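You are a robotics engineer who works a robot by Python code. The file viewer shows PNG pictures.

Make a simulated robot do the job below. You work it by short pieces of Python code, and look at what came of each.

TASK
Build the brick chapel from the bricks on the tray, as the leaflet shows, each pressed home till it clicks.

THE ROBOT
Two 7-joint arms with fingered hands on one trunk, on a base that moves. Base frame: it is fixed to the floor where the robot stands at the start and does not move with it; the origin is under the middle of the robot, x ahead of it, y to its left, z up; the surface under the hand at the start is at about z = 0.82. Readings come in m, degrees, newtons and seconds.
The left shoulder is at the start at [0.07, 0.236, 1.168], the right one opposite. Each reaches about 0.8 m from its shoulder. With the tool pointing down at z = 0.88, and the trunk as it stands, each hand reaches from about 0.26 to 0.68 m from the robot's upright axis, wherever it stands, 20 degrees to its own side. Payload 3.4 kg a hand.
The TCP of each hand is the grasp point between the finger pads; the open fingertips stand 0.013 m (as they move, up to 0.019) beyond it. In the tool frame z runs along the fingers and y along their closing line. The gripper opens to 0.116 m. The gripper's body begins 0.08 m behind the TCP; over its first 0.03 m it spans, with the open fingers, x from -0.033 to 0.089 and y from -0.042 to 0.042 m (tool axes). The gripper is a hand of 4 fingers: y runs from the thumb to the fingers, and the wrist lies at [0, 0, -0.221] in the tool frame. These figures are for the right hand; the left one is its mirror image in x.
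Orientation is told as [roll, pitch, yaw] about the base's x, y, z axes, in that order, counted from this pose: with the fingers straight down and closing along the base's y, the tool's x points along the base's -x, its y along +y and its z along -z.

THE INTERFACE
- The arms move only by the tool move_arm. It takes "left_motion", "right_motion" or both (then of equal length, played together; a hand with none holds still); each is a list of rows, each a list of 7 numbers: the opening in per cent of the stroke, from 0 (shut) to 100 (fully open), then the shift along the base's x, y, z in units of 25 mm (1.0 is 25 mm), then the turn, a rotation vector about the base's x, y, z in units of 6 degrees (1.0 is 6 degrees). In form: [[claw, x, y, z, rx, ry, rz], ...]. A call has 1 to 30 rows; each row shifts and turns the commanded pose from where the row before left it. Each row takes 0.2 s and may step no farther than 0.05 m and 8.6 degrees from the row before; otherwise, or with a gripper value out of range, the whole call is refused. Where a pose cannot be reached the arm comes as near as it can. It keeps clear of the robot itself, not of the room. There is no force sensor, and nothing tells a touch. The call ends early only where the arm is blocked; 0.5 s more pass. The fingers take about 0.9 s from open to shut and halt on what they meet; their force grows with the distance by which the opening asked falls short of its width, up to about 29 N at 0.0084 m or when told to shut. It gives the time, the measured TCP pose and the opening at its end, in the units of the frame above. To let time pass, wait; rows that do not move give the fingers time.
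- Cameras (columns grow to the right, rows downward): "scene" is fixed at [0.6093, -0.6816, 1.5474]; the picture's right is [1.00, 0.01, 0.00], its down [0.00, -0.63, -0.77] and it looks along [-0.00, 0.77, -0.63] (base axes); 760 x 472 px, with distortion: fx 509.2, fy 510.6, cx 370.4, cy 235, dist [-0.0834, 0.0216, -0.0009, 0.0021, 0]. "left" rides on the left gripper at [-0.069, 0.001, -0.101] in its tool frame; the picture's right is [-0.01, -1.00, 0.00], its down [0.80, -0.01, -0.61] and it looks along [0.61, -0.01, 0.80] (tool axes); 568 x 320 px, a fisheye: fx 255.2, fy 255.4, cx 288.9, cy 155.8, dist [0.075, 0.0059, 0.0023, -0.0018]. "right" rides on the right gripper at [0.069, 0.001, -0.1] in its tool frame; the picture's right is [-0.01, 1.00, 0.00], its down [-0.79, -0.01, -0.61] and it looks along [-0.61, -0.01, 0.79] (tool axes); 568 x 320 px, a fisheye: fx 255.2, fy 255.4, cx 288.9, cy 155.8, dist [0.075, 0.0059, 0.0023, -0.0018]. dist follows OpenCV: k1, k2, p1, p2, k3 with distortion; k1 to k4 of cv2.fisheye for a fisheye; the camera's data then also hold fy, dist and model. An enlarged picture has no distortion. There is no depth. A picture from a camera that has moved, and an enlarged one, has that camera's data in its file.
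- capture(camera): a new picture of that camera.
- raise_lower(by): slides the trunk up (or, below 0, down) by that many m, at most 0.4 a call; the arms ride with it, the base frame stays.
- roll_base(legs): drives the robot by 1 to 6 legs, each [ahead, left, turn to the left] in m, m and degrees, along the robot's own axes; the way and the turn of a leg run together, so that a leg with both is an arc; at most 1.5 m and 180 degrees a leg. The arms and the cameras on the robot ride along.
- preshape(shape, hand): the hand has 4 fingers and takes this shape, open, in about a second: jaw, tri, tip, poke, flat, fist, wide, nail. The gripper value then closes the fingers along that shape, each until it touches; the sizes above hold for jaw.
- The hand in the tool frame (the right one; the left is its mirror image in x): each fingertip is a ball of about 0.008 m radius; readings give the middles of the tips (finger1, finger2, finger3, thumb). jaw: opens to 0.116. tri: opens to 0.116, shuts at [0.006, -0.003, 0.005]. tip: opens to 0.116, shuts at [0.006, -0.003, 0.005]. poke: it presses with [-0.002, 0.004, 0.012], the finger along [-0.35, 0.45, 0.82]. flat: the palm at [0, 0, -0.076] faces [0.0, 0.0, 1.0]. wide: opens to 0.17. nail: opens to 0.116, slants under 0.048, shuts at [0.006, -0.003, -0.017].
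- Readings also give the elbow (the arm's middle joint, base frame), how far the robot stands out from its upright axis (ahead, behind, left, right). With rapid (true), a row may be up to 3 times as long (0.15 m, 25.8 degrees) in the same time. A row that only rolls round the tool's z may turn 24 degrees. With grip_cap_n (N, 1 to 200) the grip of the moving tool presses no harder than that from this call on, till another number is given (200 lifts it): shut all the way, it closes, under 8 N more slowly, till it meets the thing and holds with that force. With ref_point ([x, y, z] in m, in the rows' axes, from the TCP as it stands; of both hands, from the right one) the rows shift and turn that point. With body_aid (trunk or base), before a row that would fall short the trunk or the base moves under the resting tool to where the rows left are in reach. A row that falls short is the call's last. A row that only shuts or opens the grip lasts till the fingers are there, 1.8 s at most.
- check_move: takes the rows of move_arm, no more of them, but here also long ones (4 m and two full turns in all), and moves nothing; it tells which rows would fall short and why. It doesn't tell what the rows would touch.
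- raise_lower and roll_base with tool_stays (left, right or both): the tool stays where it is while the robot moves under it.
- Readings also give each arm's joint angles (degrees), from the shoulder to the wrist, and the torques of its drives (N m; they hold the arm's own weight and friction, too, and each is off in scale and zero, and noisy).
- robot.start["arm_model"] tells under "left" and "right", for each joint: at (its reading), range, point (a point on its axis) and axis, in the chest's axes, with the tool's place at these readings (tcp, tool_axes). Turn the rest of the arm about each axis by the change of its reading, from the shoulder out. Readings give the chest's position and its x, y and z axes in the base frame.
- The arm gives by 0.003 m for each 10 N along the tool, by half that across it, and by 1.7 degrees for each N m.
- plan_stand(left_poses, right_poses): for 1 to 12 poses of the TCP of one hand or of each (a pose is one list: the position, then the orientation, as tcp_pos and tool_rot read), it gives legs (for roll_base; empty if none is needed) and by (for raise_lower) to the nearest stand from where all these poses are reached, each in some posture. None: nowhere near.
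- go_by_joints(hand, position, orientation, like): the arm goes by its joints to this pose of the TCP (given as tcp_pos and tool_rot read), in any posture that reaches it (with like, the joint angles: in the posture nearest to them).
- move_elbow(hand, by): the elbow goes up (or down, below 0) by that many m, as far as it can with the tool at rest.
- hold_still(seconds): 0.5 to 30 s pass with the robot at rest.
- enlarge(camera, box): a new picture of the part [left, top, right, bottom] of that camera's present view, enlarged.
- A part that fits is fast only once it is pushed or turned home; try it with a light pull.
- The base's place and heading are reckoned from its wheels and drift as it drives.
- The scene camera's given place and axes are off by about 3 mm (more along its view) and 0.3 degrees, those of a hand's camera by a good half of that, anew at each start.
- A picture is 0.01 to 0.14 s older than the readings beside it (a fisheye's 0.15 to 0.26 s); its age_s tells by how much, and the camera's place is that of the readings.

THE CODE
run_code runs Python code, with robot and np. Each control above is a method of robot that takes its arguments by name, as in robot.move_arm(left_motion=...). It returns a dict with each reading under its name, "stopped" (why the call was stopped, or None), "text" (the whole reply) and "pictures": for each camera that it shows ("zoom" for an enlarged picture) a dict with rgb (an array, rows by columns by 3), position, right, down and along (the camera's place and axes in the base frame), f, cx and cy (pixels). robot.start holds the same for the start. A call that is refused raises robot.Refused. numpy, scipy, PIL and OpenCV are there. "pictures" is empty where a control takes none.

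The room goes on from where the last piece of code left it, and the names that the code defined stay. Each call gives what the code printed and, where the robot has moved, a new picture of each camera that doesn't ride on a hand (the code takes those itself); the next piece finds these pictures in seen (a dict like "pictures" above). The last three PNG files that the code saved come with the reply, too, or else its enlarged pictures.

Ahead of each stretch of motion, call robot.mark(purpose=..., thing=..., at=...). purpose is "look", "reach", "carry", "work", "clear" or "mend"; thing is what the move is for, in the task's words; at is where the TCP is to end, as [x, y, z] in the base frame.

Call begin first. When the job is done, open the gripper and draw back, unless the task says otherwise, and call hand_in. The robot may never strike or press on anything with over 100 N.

Request:
begin()

```text
The code runs in /workdir/runs/start0.
time: 0.0
left_tcp_pos: [0.4143, 0.1588, 1.1235]
left_tool_rot: [-0.1, 0.0, 0.1]
left_opening: 0.1159
left_shape: jaw
left_fingertips: [[-0.0187, 0.0661, 0.0047], [0.0192, 0.0661, 0.0053], [0.0191, -0.0664, 0.0052], [-0.0187, -0.0658, 0.0042]]
left_joint angles: [98.3, 42.6, -67.1, 106.4, -75.0, 115.2, -21.6]
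left_joint torques: [10.98, -0.17, 5.18, -0.57, -0.06, -0.1, -0.08]
left_elbow: [0.2855, 0.4001, 1.2116]
right_tcp_pos: [0.4746, -0.1738, 1.1134]
right_tool_rot: [0.0, 0.1, 0.0]
right_opening: 0.116
right_shape: jaw
right_fingertips: [[0.0186, 0.0658, 0.0047], [-0.0187, 0.0658, 0.0054], [-0.0185, -0.0661, 0.0053], [0.0194, -0.0656, 0.0047]]
right_joint angles: [96.1, 38.8, -68.1, 93.1, -83.3, 115.2, 146.8]
right_joint torques: [13.93, -0.03, 6.75, -0.78, -0.08, 0.11, -0.05]
right_elbow: [0.2994, -0.384, 1.2031]
trunk travel left (down, up): [-0.675, 0.265]
robot x, y, heading: [-0.0035, -0.0009, -0.1]
stands out: [0.524, 0.263, 0.474, 0.461]
chest position: [0.005, -0.0014, 1.168]
chest axes: [[1.0, 0.0, -0.003], [0.0, 1.0, 0.0], [0.003, 0.0, 1.0]]
at 0 s; pictures: scene
```

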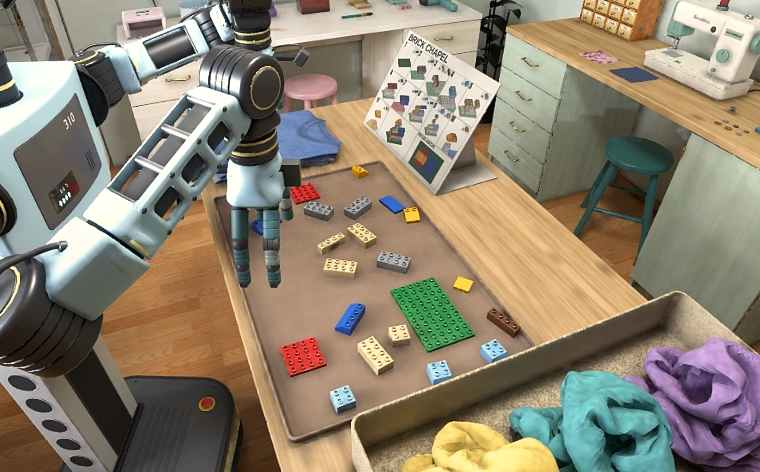

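```python
from PIL import Image
import cv2, json
print(robot.start.keys())
print(robot.start['arm_model'])
def save(p,name,scale=1):
    im=Image.fromarray(np.asarray(p['rgb']).astype(np.uint8))
    if scale!=1: im=im.resize((int(im.width*scale),int(im.height*scale)),Image.LANCZOS)
    im.save(name)
z=robot.enlarge(camera='scene',box=[355,20,515,200])
print({k:(v if k!='rgb' else v.shape) for k,v in z['pictures']['zoom'].items()})
save(z['pictures']['zoom'],'leaf.png')
l=robot.capture(camera='left'); r=robot.capture(camera='right')
print({k:(v if k!='rgb' else v.shape) for k,v in l['pictures']['left'].items()})
save(l['pictures']['left'],'l.png',2); save(r['pictures']['right'],'r.png',2)
```

```text
dict_keys(['stopped', 'text', 'time', 'left_tcp_pos', 'left_tool_rot', 'left_opening', 'left_shape', 'left_fingertips', 'left_joint angles', 'left_joint torques', 'left_elbow', 'right_tcp_pos', 'right_tool_rot', 'right_opening', 'right_shape', 'right_fingertips', 'right_joint angles', 'right_joint torques', 'right_elbow', 'trunk travel left (down, up)', 'robot x, y, heading', 'stands out', 'chest position', 'chest axes', 'pictures', 'arm_model'])
{'left': {'at': [98.26, 42.55, -67.05, 106.35, -75.03, 115.19, -21.57], 'range': [[-66.0, 170.0], [-23.0, 147.0], [-147.0, 147.0], [2.0, 144.0], [-164.0, 164.0], [-115.0, 115.0], [-172.0, 172.0]], 'point': [[0.0665, 0.1692, 0.0003], [0.0665, 0.2361, 0.0003], [0.1263, 0.2916, 0.0091], [0.2819, 0.4016, 0.0435], [0.3386, 0.333, 0.0918], [0.4069, 0.1594, 0.18], [0.4072, 0.1594, 0.125]], 'axis': [[0.0, -1.0, 0.0], [-0.1465, 0.0, 0.9892], [-0.7287, -0.6762, -0.108], [0.3958, -0.2872, -0.8723], [-0.3311, 0.8413, -0.4273], [0.9298, 0.3681, 0.0045], [-0.0048, 0.0, 1.0]], 'slides': [False, False, False, False, False, False, False], 'tcp': [0.408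, 0.1594, -0.0414], 'tool_axes': [[-1.0, -0.0006, -0.0048], [-0.0006, 1.0, 0.0], [0.0048, 0.0, -1.0]]}, 'right': {'at': [96.14, 38.77, -68.14, 93.12, -83.33, 115.23, 146.75], 'range': [[-66.0, 170.0], [-23.0, 147.0], [-147.0, 147.0], [2.0, 144.0], [-164.0, 164.0], [-115.0, 115.0], [-172.0, 172.0]], 'point': [[0.0665, -0.1692, 0.0003], [0.0665, -0.2361, 0.0003], [0.1301, -0.2875, 0.0073], [0.2939, -0.3866, 0.0362], [0.3649, -0.3299, 0.0809], [0.4668, -0.1738, 0.1694], [0.467, -0.1738, 0.1144]], 'axis': [[0.0, -1.0, 0.0], [0.1098, 0.0, -0.9939], [0.775, -0.6262, 0.0856], [-0.3337, -0.2904, 0.8968], [0.4938, 0.7566, 0.4287], [-0.8363, 0.5482, -0.0042], [0.005, -0.0001, -1.0]], 'slides': [False, False, False, False, False, False, False], 'tcp': [0.4679, -0.1738, -0.052], 'tool_axes': [[-1.0, 0.0, -0.005], [0.0, 1.0, -0.0001], [0.005, -0.0001, -1.0]]}}
{'position': array([ 0.6093, -0.6816,  1.5474]), 'right': array([1.    , 0.0052, 0.    ]), 'down': array([ 0.0033, -0.6347, -0.7727]), 'along': array([-0.004 ,  0.7727, -0.6347]), 'f': 1311.6, 'cx': 210.8, 'cy': 562.4, 'age_s': 0.075, 'rgb': (473, 760, 3)}
{'position': array([0.4827, 0.1602, 1.224 ]), 'right': array([ 9.6e-03, -1.0e+00, -4.0e-04]), 'down': array([-0.7942, -0.0079,  0.6076]), 'along': array([-0.6076, -0.0056, -0.7942]), 'f': 255.2, 'cx': 288.9, 'cy': 155.8, 'fy': 255.4, 'dist': array([ 0.075 ,  0.0059,  0.0023, -0.0018]), 'model': 'fisheye', 'age_s': 0.172, 'rgb': (320, 568, 3)}
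at 0 s; pictures: leaf.png, l.png, r.png
```

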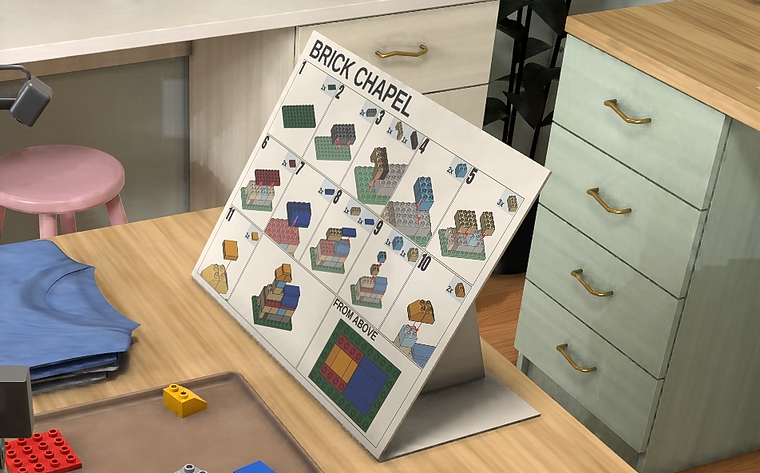

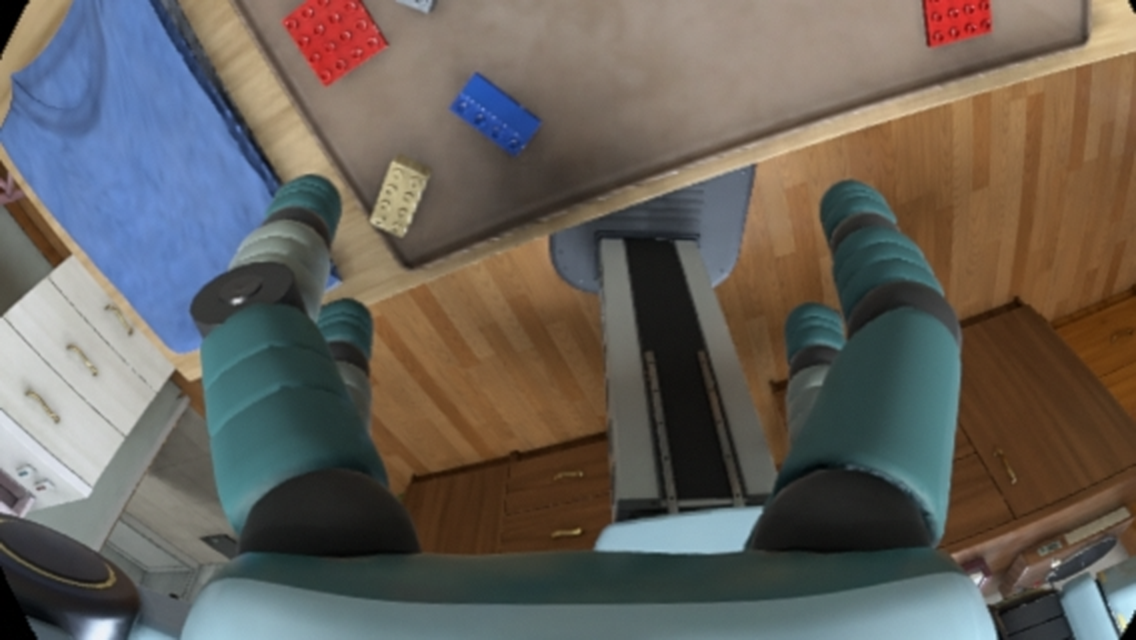

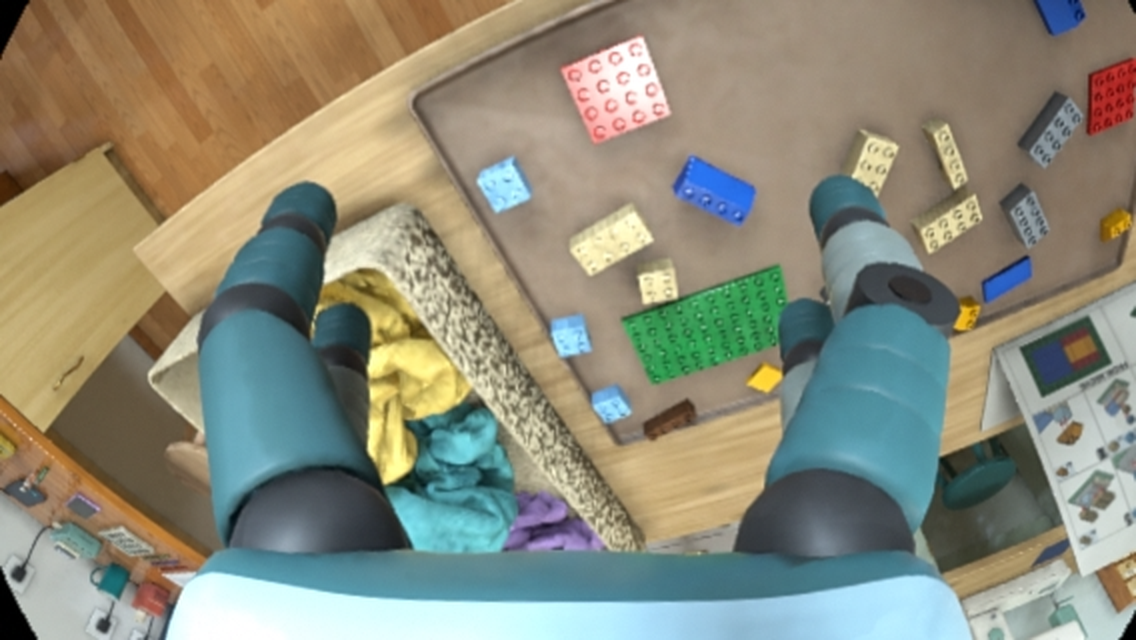

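```python
def zoom(cam,box):
    return robot.enlarge(camera=cam,box=box)['pictures']['zoom']
z1=zoom('scene',[375,28,485,98]); save(z1,'a.png',2); print(z1['f'],z1['rgb'].shape)
z2=zoom('scene',[385,70,495,140]); save(z2,'b.png',2)
z3=zoom('scene',[360,100,470,170]); save(z3,'c.png',2)
```

```text
3328.4 (473, 760, 3)
at 0 s; pictures: a.png, b.png, c.png
```

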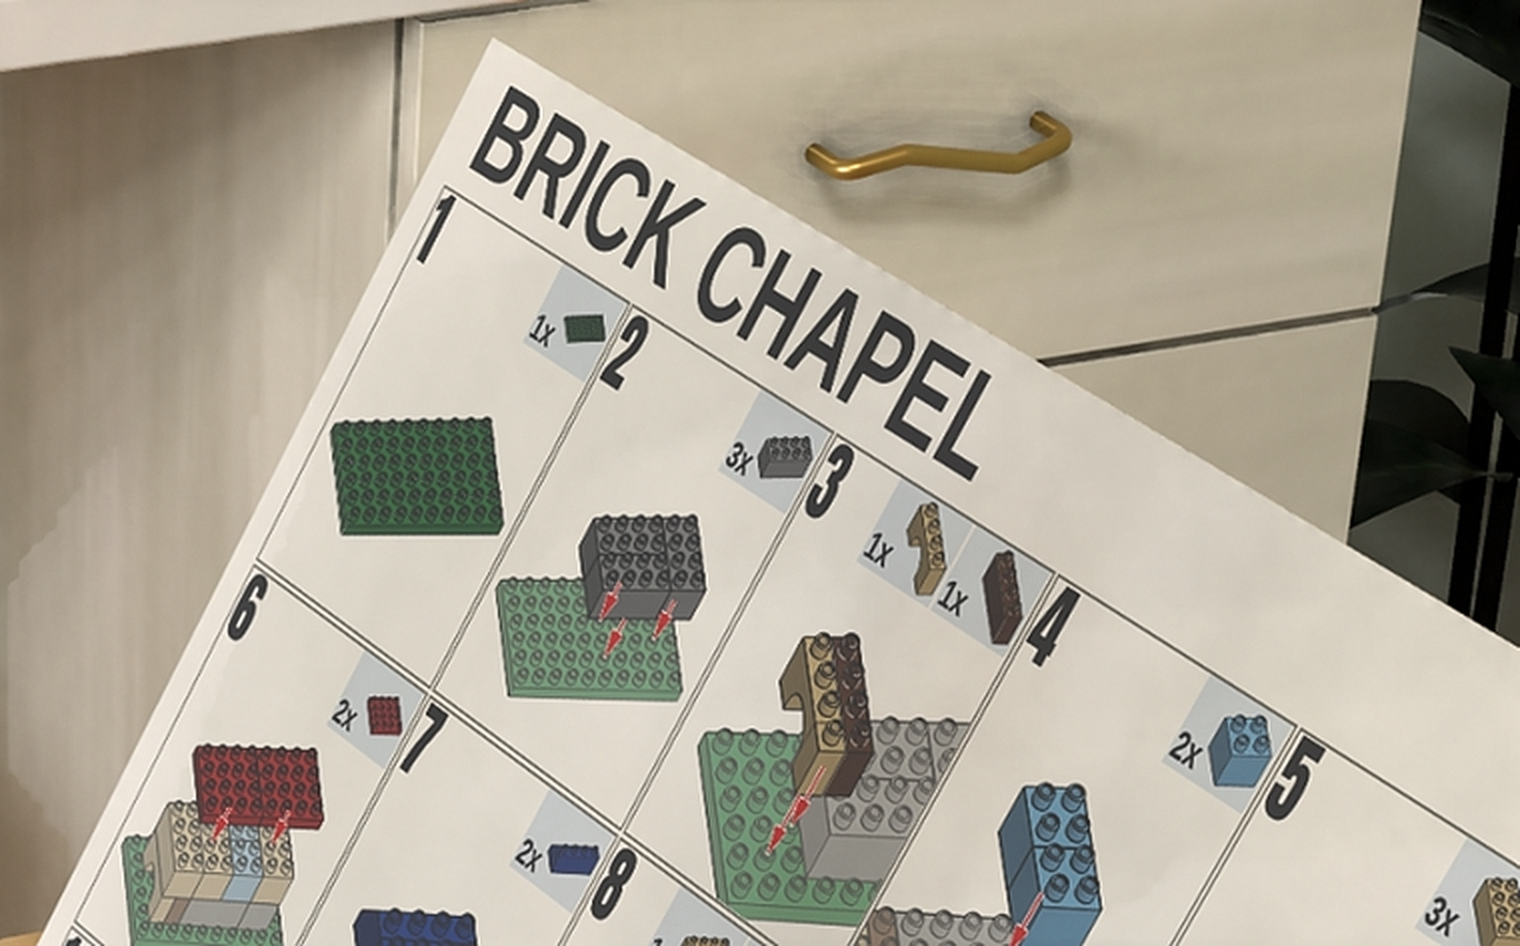

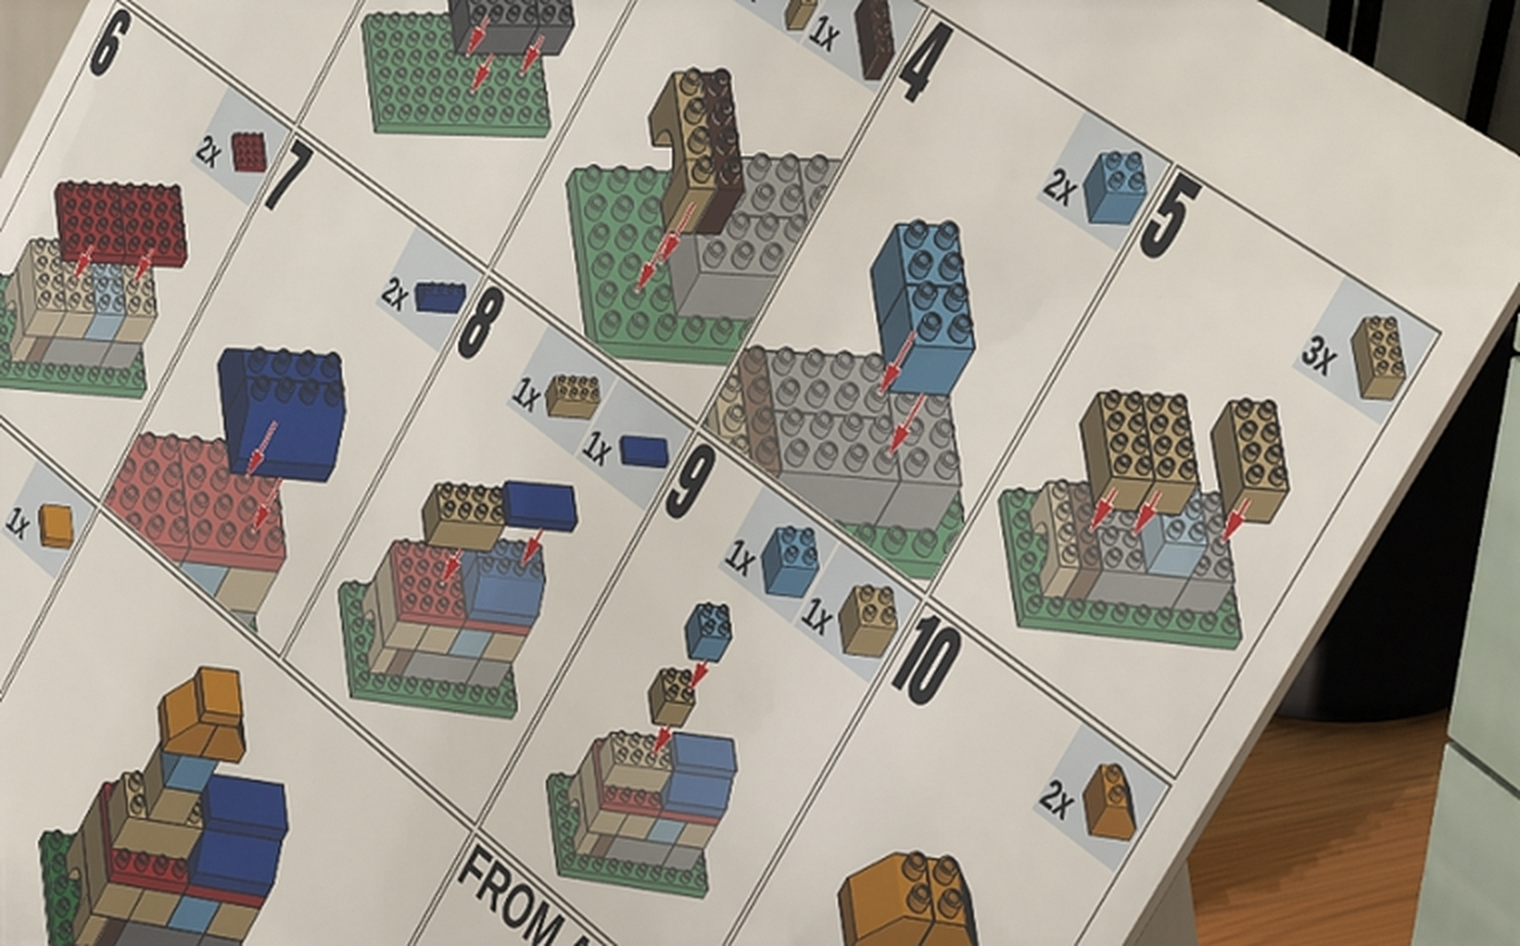

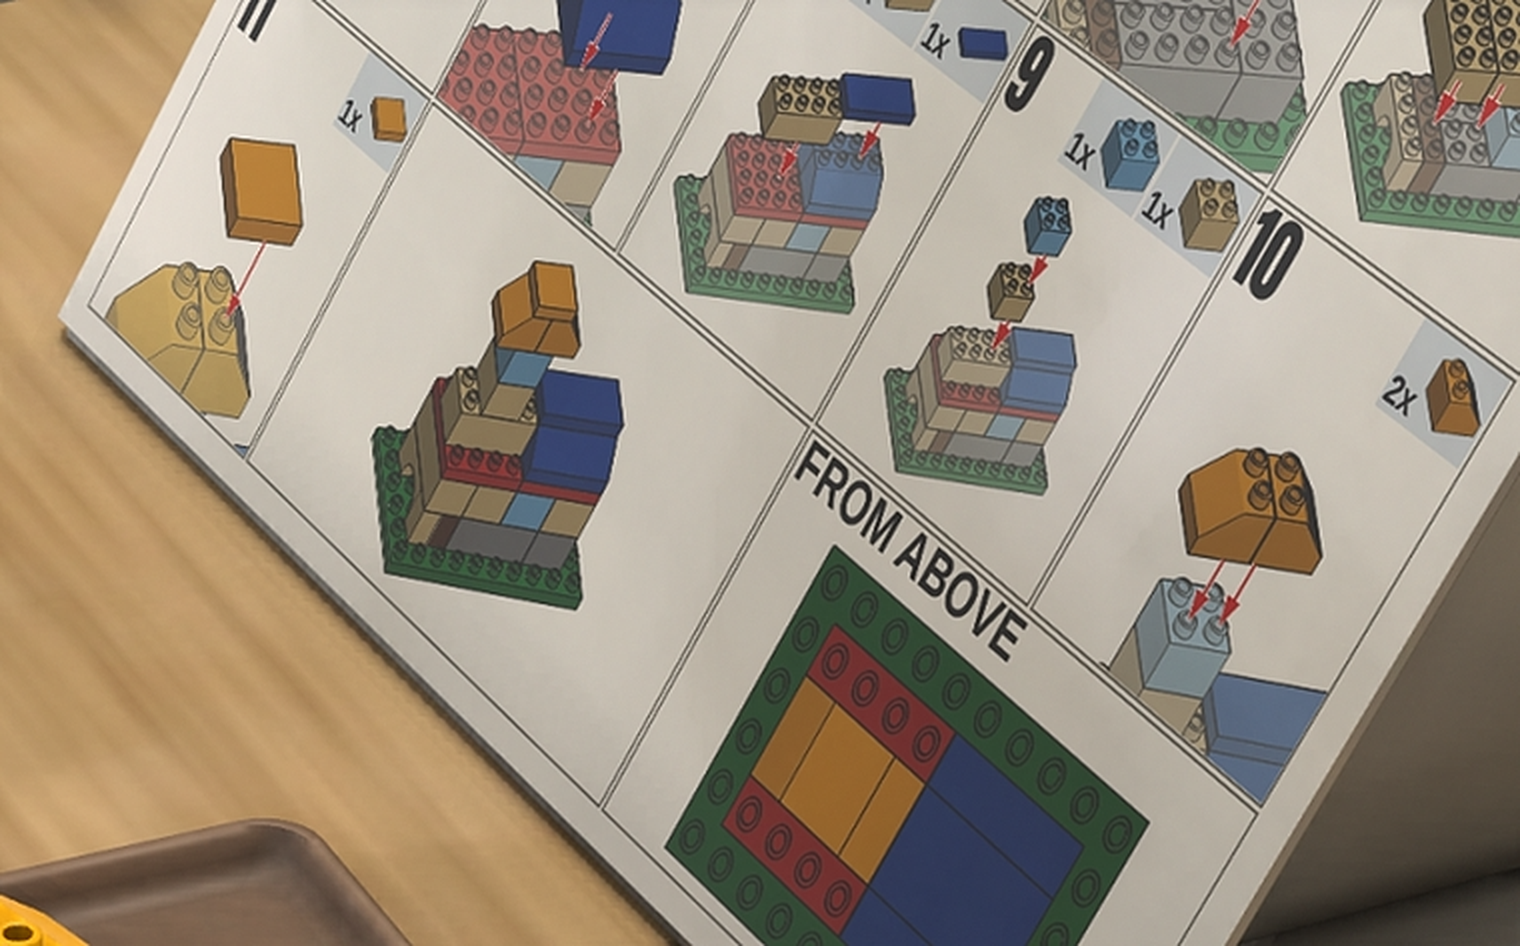

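```python
zl=z['pictures']['zoom']
cor=np.array([[313.5,30],[551,171],[379,458],[191.5,273]])
nc=(cor-[zl['cx'],zl['cy']])/zl['f']
W,H=2800,2300
Hm=cv2.getPerspectiveTransform(np.float32([[0,0],[W,0],[W,H],[0,H]]),np.float32(nc))
acc=np.zeros((H,W,3));wt=np.zeros((H,W))
import itertools
for x0 in [355,395,430]:
  for y0 in [25,60,95,135]:
    p=zoom('scene',[x0,y0,x0+100,y0+62])
    K=np.array([[p['f'],0,p['cx']],[0,p['f'],p['cy']],[0,0,1]])
    M=K@Hm
    im=cv2.warpPerspective(p['rgb'].astype(np.float32),M,(W,H),flags=cv2.INTER_CUBIC|cv2.WARP_INVERSE_MAP)
    m=np.zeros(p['rgb'].shape[:2],np.float32);m[5:-5,5:-5]=1
    m=cv2.warpPerspective(m,M,(W,H),flags=cv2.INTER_LINEAR|cv2.WARP_INVERSE_MAP)
    acc+=im*m[...,None];wt+=m
leaf=np.clip(acc/np.maximum(wt,1e-3)[...,None],0,255).astype(np.uint8)
Image.fromarray(leaf).resize((1400,1150),Image.LANCZOS).save('leaf.png')
Image.fromarray(leaf[250:1000,0:1700]).save('a.png')
Image.fromarray(leaf[250:1000,1100:2800]).save('b.png')
```

```text
at 0 s; pictures: leaf.png, a.png, b.png
```

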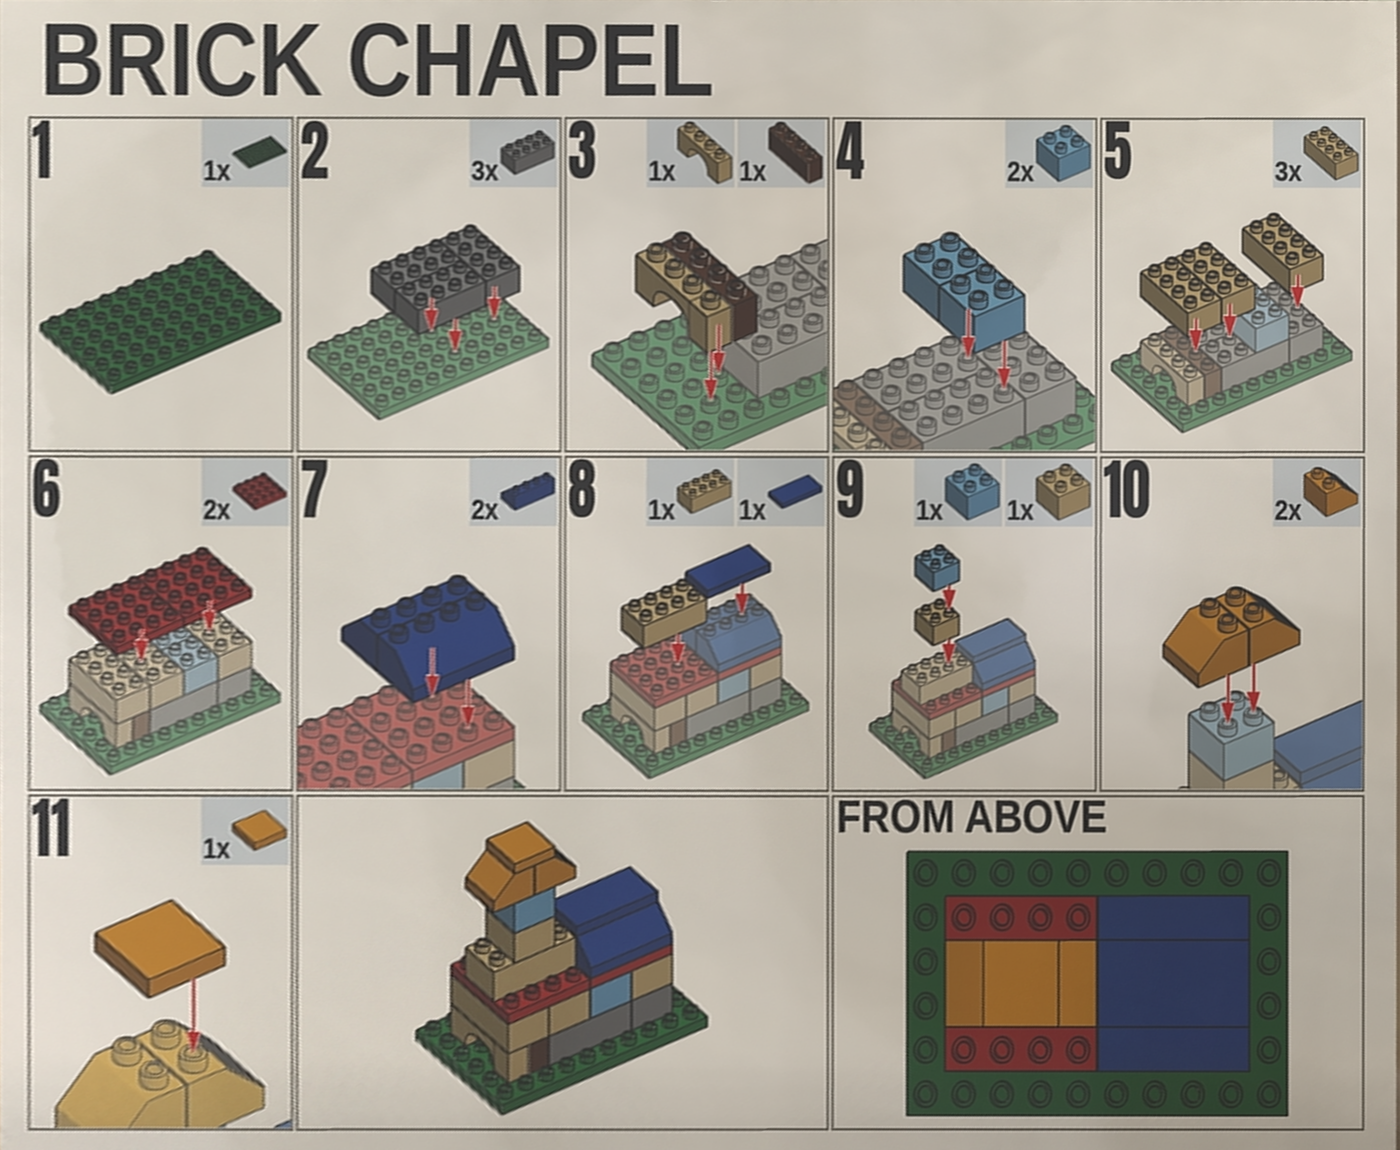

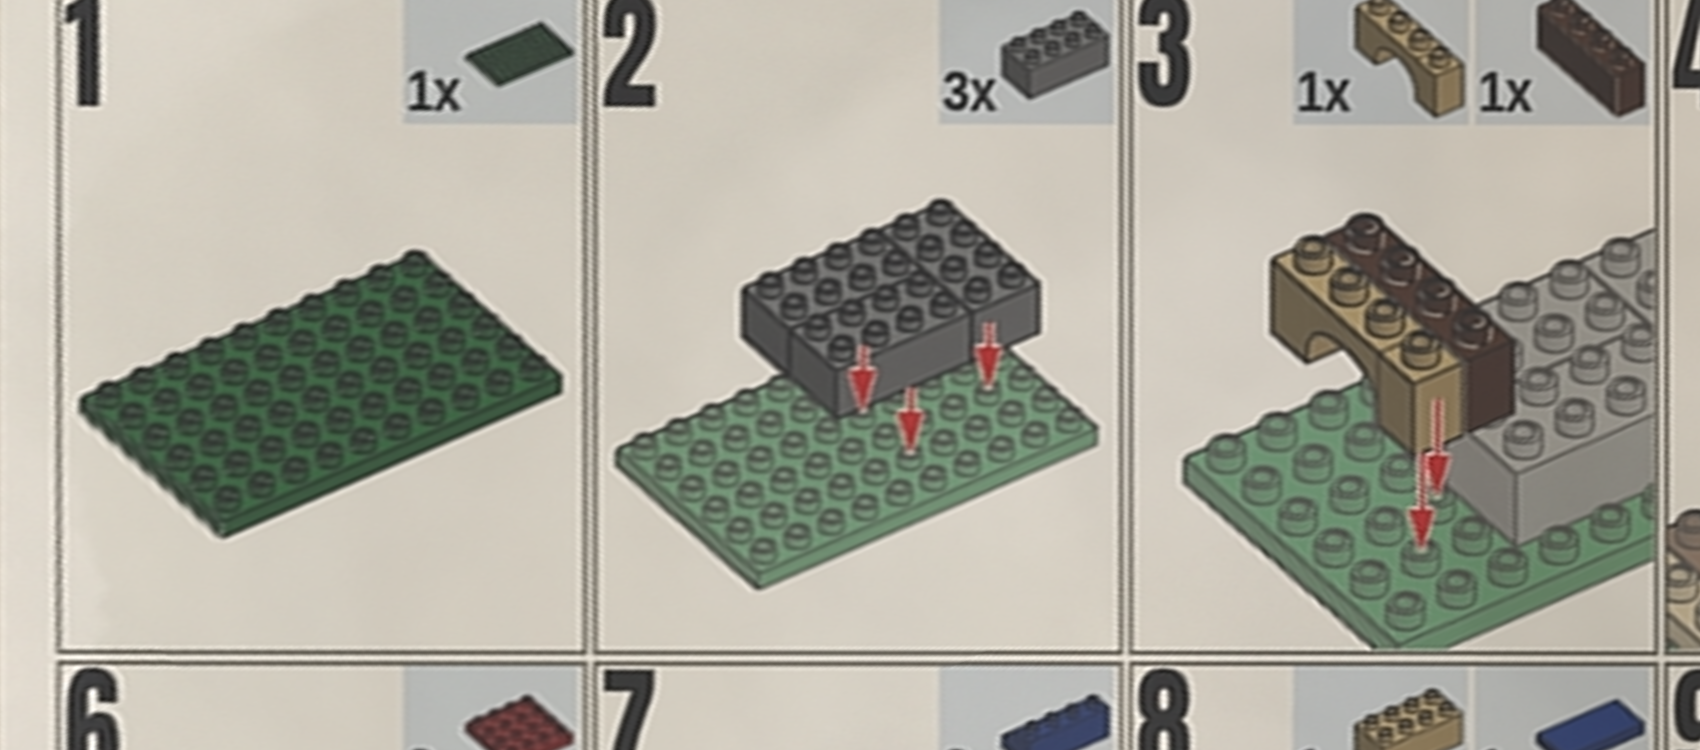

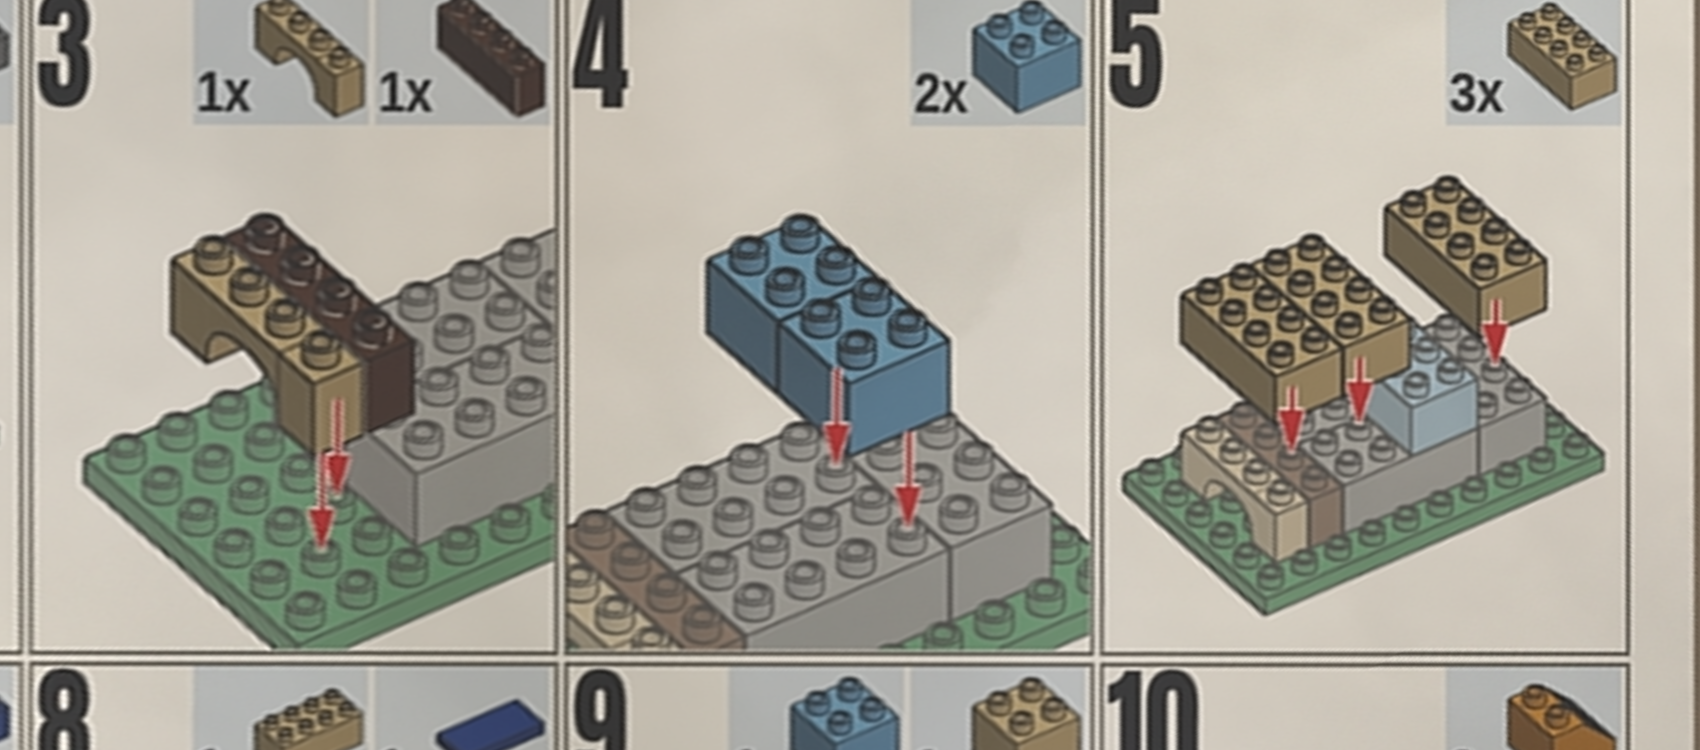

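```python
Image.fromarray(leaf[900:1600,0:1700]).save('a.png')
Image.fromarray(leaf[900:1600,1100:2800]).save('b.png')
Image.fromarray(leaf[1580:2280,0:1700]).save('c.png')
```

```text
at 0 s; pictures: a.png, b.png, c.png
```

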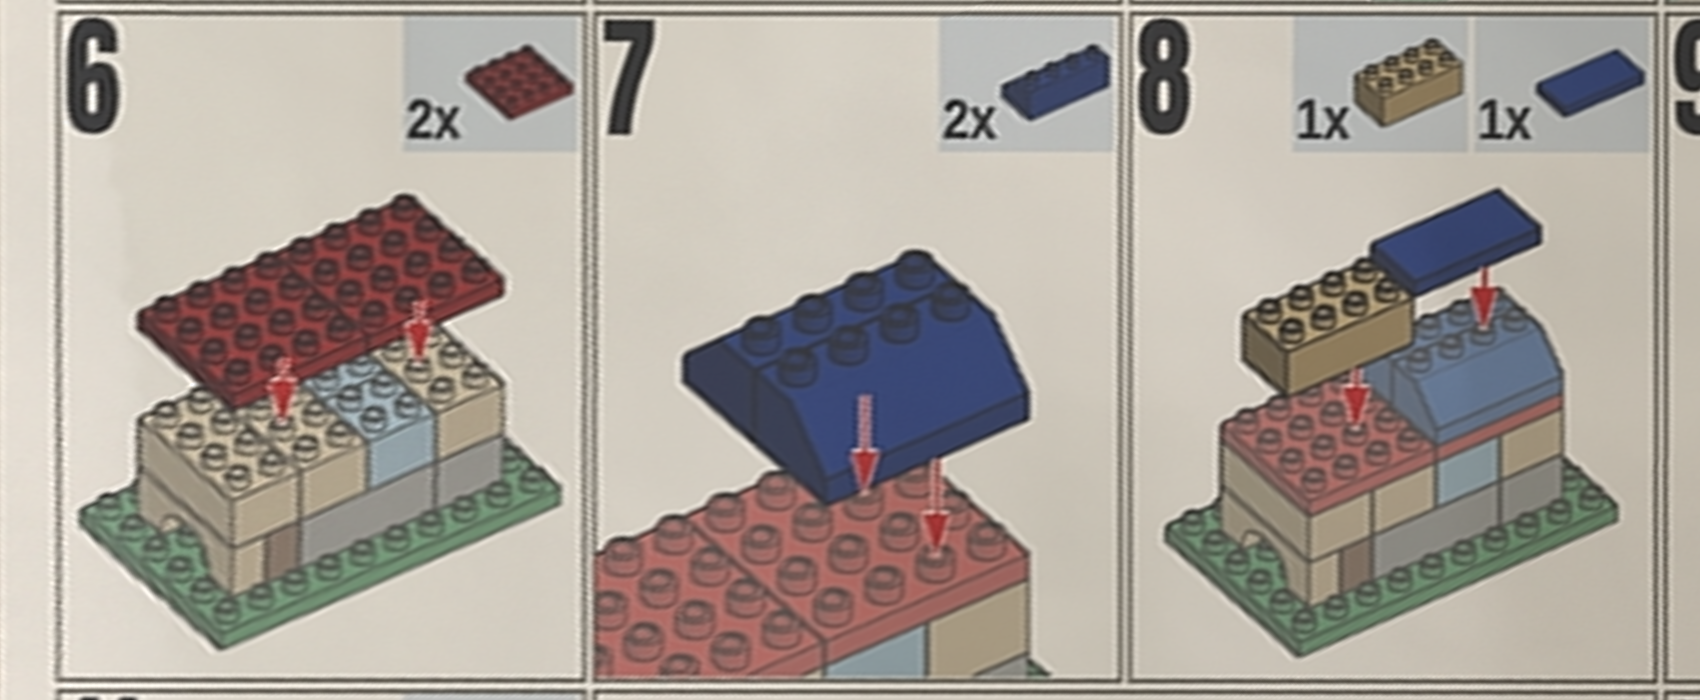

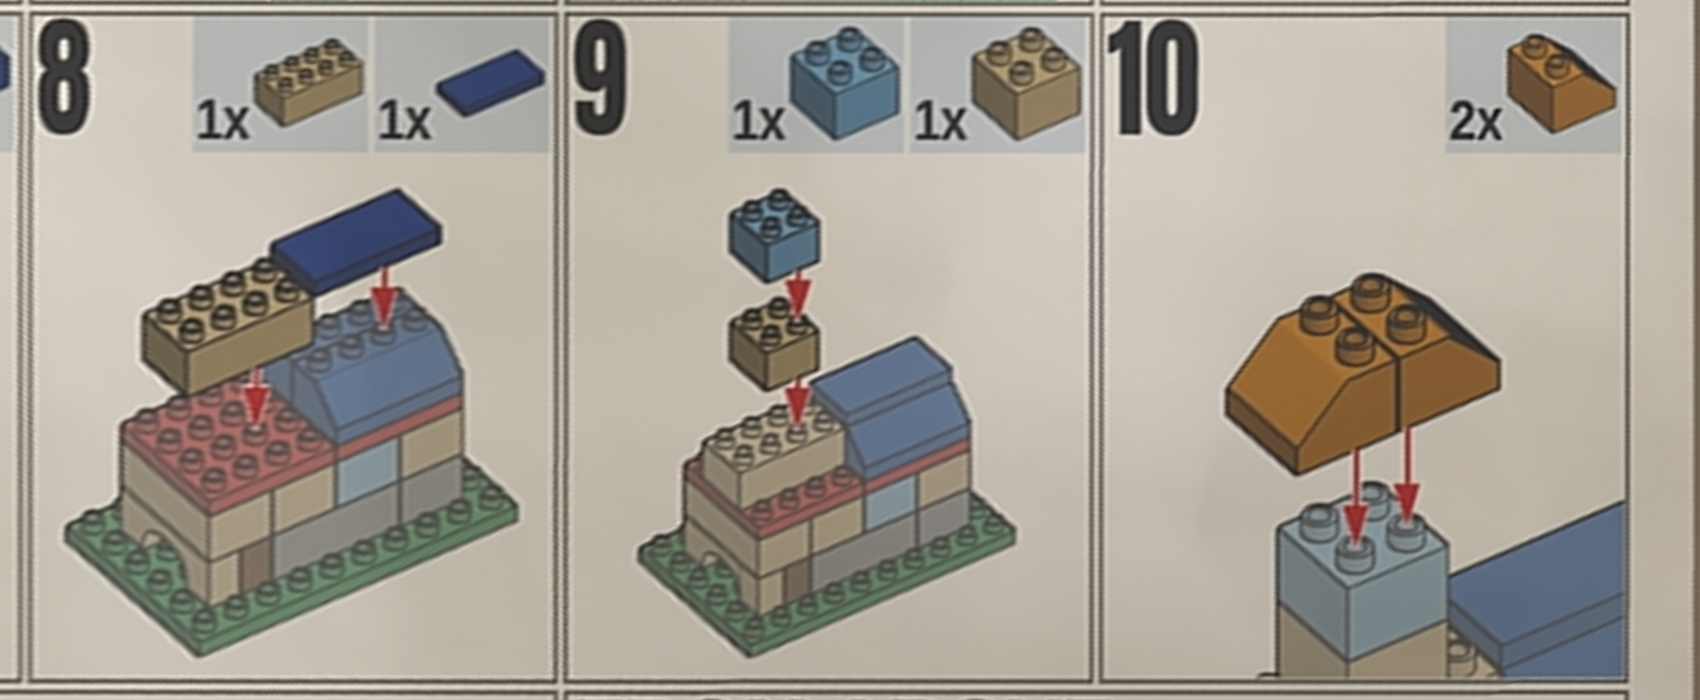

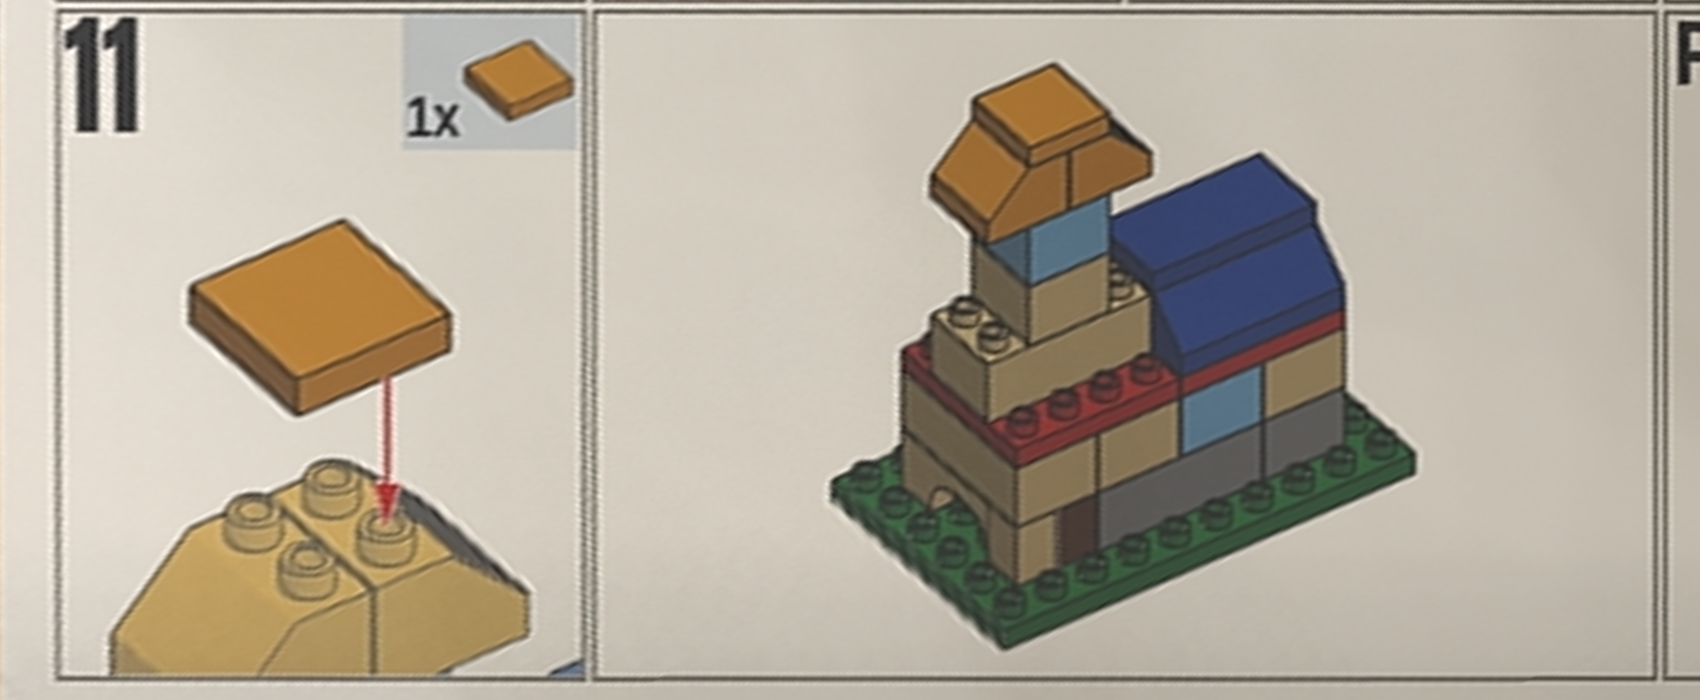

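```python
za=zoom('scene',[240,155,440,285]); save(za,'a.png',2)
zb=zoom('scene',[270,270,530,430]); save(zb,'b.png',2)
print(za['f'],zb['f'])
```

```text
1840.5 1461.5
at 0 s; pictures: a.png, b.png
```

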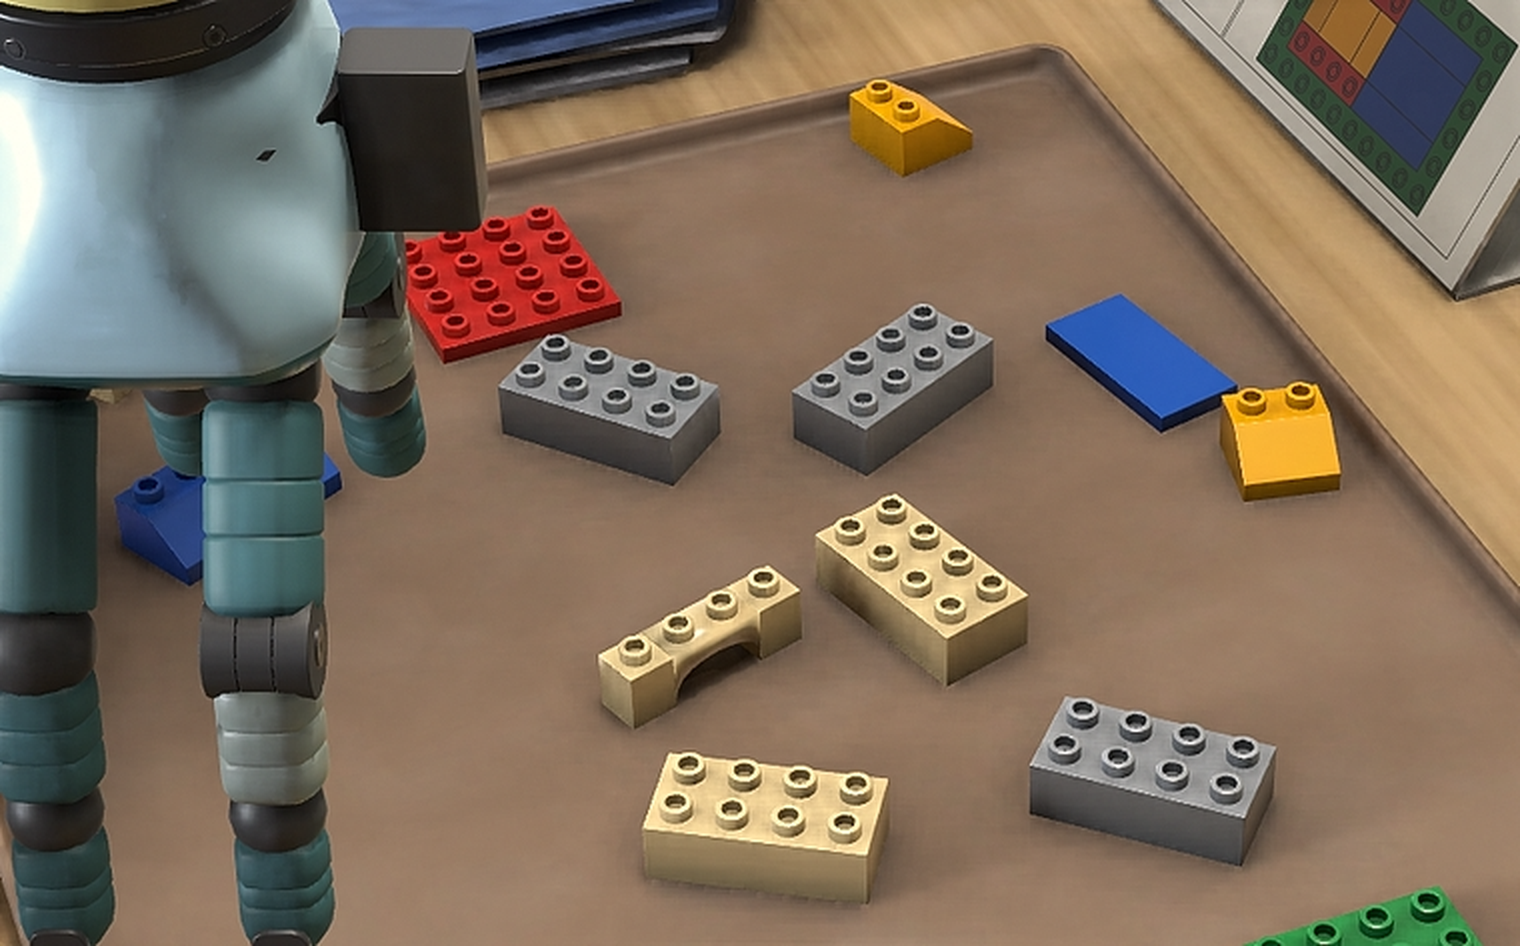

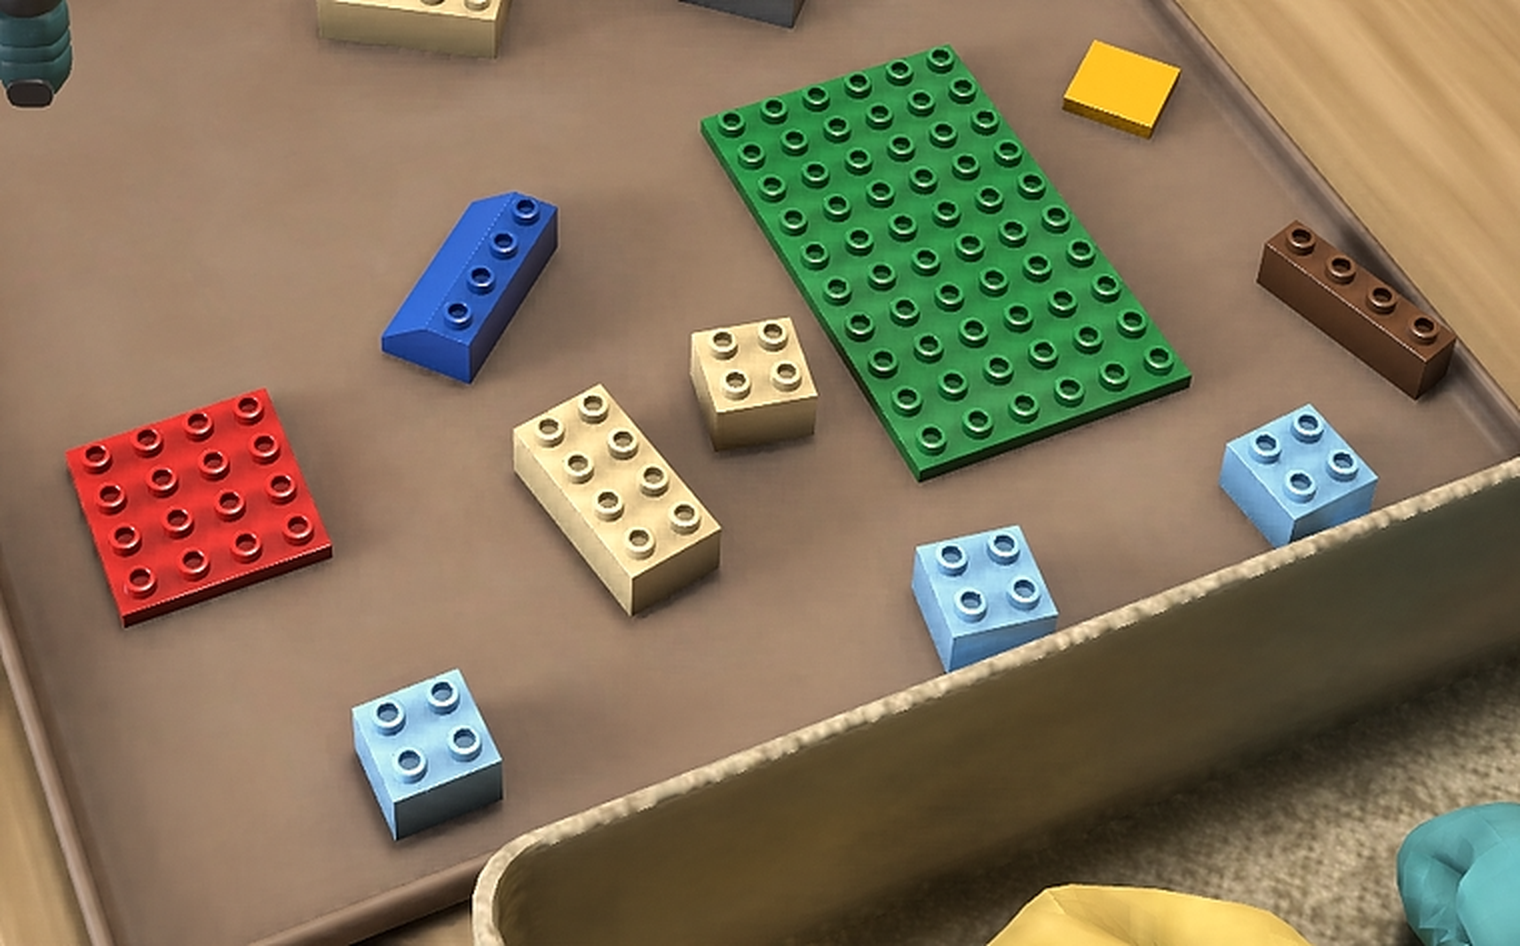

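```python
zc=zoom('scene',[210,225,320,295]); save(zc,'a.png',2)
zd=zoom('scene',[0,250,350,472]); save(zd,'b.png',2)
ze=zoom('left',[150,0,480,205]); save(ze,'c.png',2)
print({k:(v if k!='rgb' else v.shape) for k,v in ze.items()})
def ray(p,uv):
    uv=np.atleast_2d(np.array(uv,float))
    if 'dist' in p and p.get('dist') is not None:
        K=np.array([[p['f'],0,p['cx']],[0,p.get('fy',p['f']),p['cy']],[0,0,1]])
        if p.get('model')=='fisheye':
            n=cv2.fisheye.undistortPoints(uv[:,None,:],K,np.array(p['dist'],float))[:,0]
        else:
            n=cv2.undistortPoints(uv[:,None,:],K,np.array(p['dist'],float))[:,0]
    else:
        n=(uv-[p['cx'],p['cy']])/p['f']
    d=np.array(p['along'])+n[:,:1]*np.array(p['right'])+n[:,1:]*np.array(p['down'])
    return d
def bp(p,uv,z):
    d=ray(p,uv); o=np.array(p['position'])
    return o+d*((z-o[2])/d[:,2:3])
S0=robot.start['pictures']['scene']
print({k:(v if k!='rgb' else v.shape) for k,v in S0.items()})
print(bp(zb,np.array([[731,120],[939,57],[1159,357],[930,438]])/2,0.83))
print('tray',bp(S0,[[292,441],[214,197],[381,161],[536,350]],0.825))
print('table',bp(S0,[[300,471],[205,200],[370,98],[655,298]],0.82))
print('base',bp(S0,[[240,420],[222,380],[140,376]],0.25))
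```

```text
{'position': array([0.4827, 0.1602, 1.224 ]), 'right': array([ 9.6e-03, -1.0e+00, -4.0e-04]), 'down': array([-0.7942, -0.0079,  0.6076]), 'along': array([-0.6076, -0.0056, -0.7942]), 'f': 344.8, 'cx': 226.8, 'cy': 383.4, 'age_s': 0.172, 'rgb': (568, 568, 3)}
{'position': array([ 0.6093, -0.6816,  1.5474]), 'right': array([1.    , 0.0052, 0.    ]), 'down': array([ 0.0033, -0.6347, -0.7727]), 'along': array([-0.004 ,  0.7727, -0.6347]), 'f': 509.2, 'cx': 370.4, 'cy': 235.0, 'fy': 510.6, 'dist': array([-0.0834,  0.0216, -0.0009,  0.0021,  0.    ]), 'model': 'radial', 'age_s': 0.075, 'rgb': (472, 760, 3)}
[[ 0.65471589  0.02144462  0.83      ]
 [ 0.72845771  0.05248846  0.83      ]
 [ 0.78579405 -0.0815053   0.83      ]
 [ 0.71113617 -0.11360202  0.83      ]]
tray [[ 0.48814556 -0.29352095  0.825     ]
 [ 0.21530465  0.34392657  0.825     ]
 [ 0.63186464  0.51405816  0.825     ]
 [ 0.89928477 -0.12068284  0.825     ]]
table [[ 0.50442369 -0.33783222  0.82      ]
 [ 0.19295491  0.33817307  0.82      ]
 [ 0.59934579  0.92901911  0.82      ]
 [ 1.17353226  0.00869231  0.82      ]]
base [[ 0.23699961  0.07584894  0.25      ]
 [ 0.1563905   0.20785169  0.25      ]
 [-0.10170856  0.21535506  0.25      ]]
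at 0 s; pictures: a.png, b.png, c.png
```

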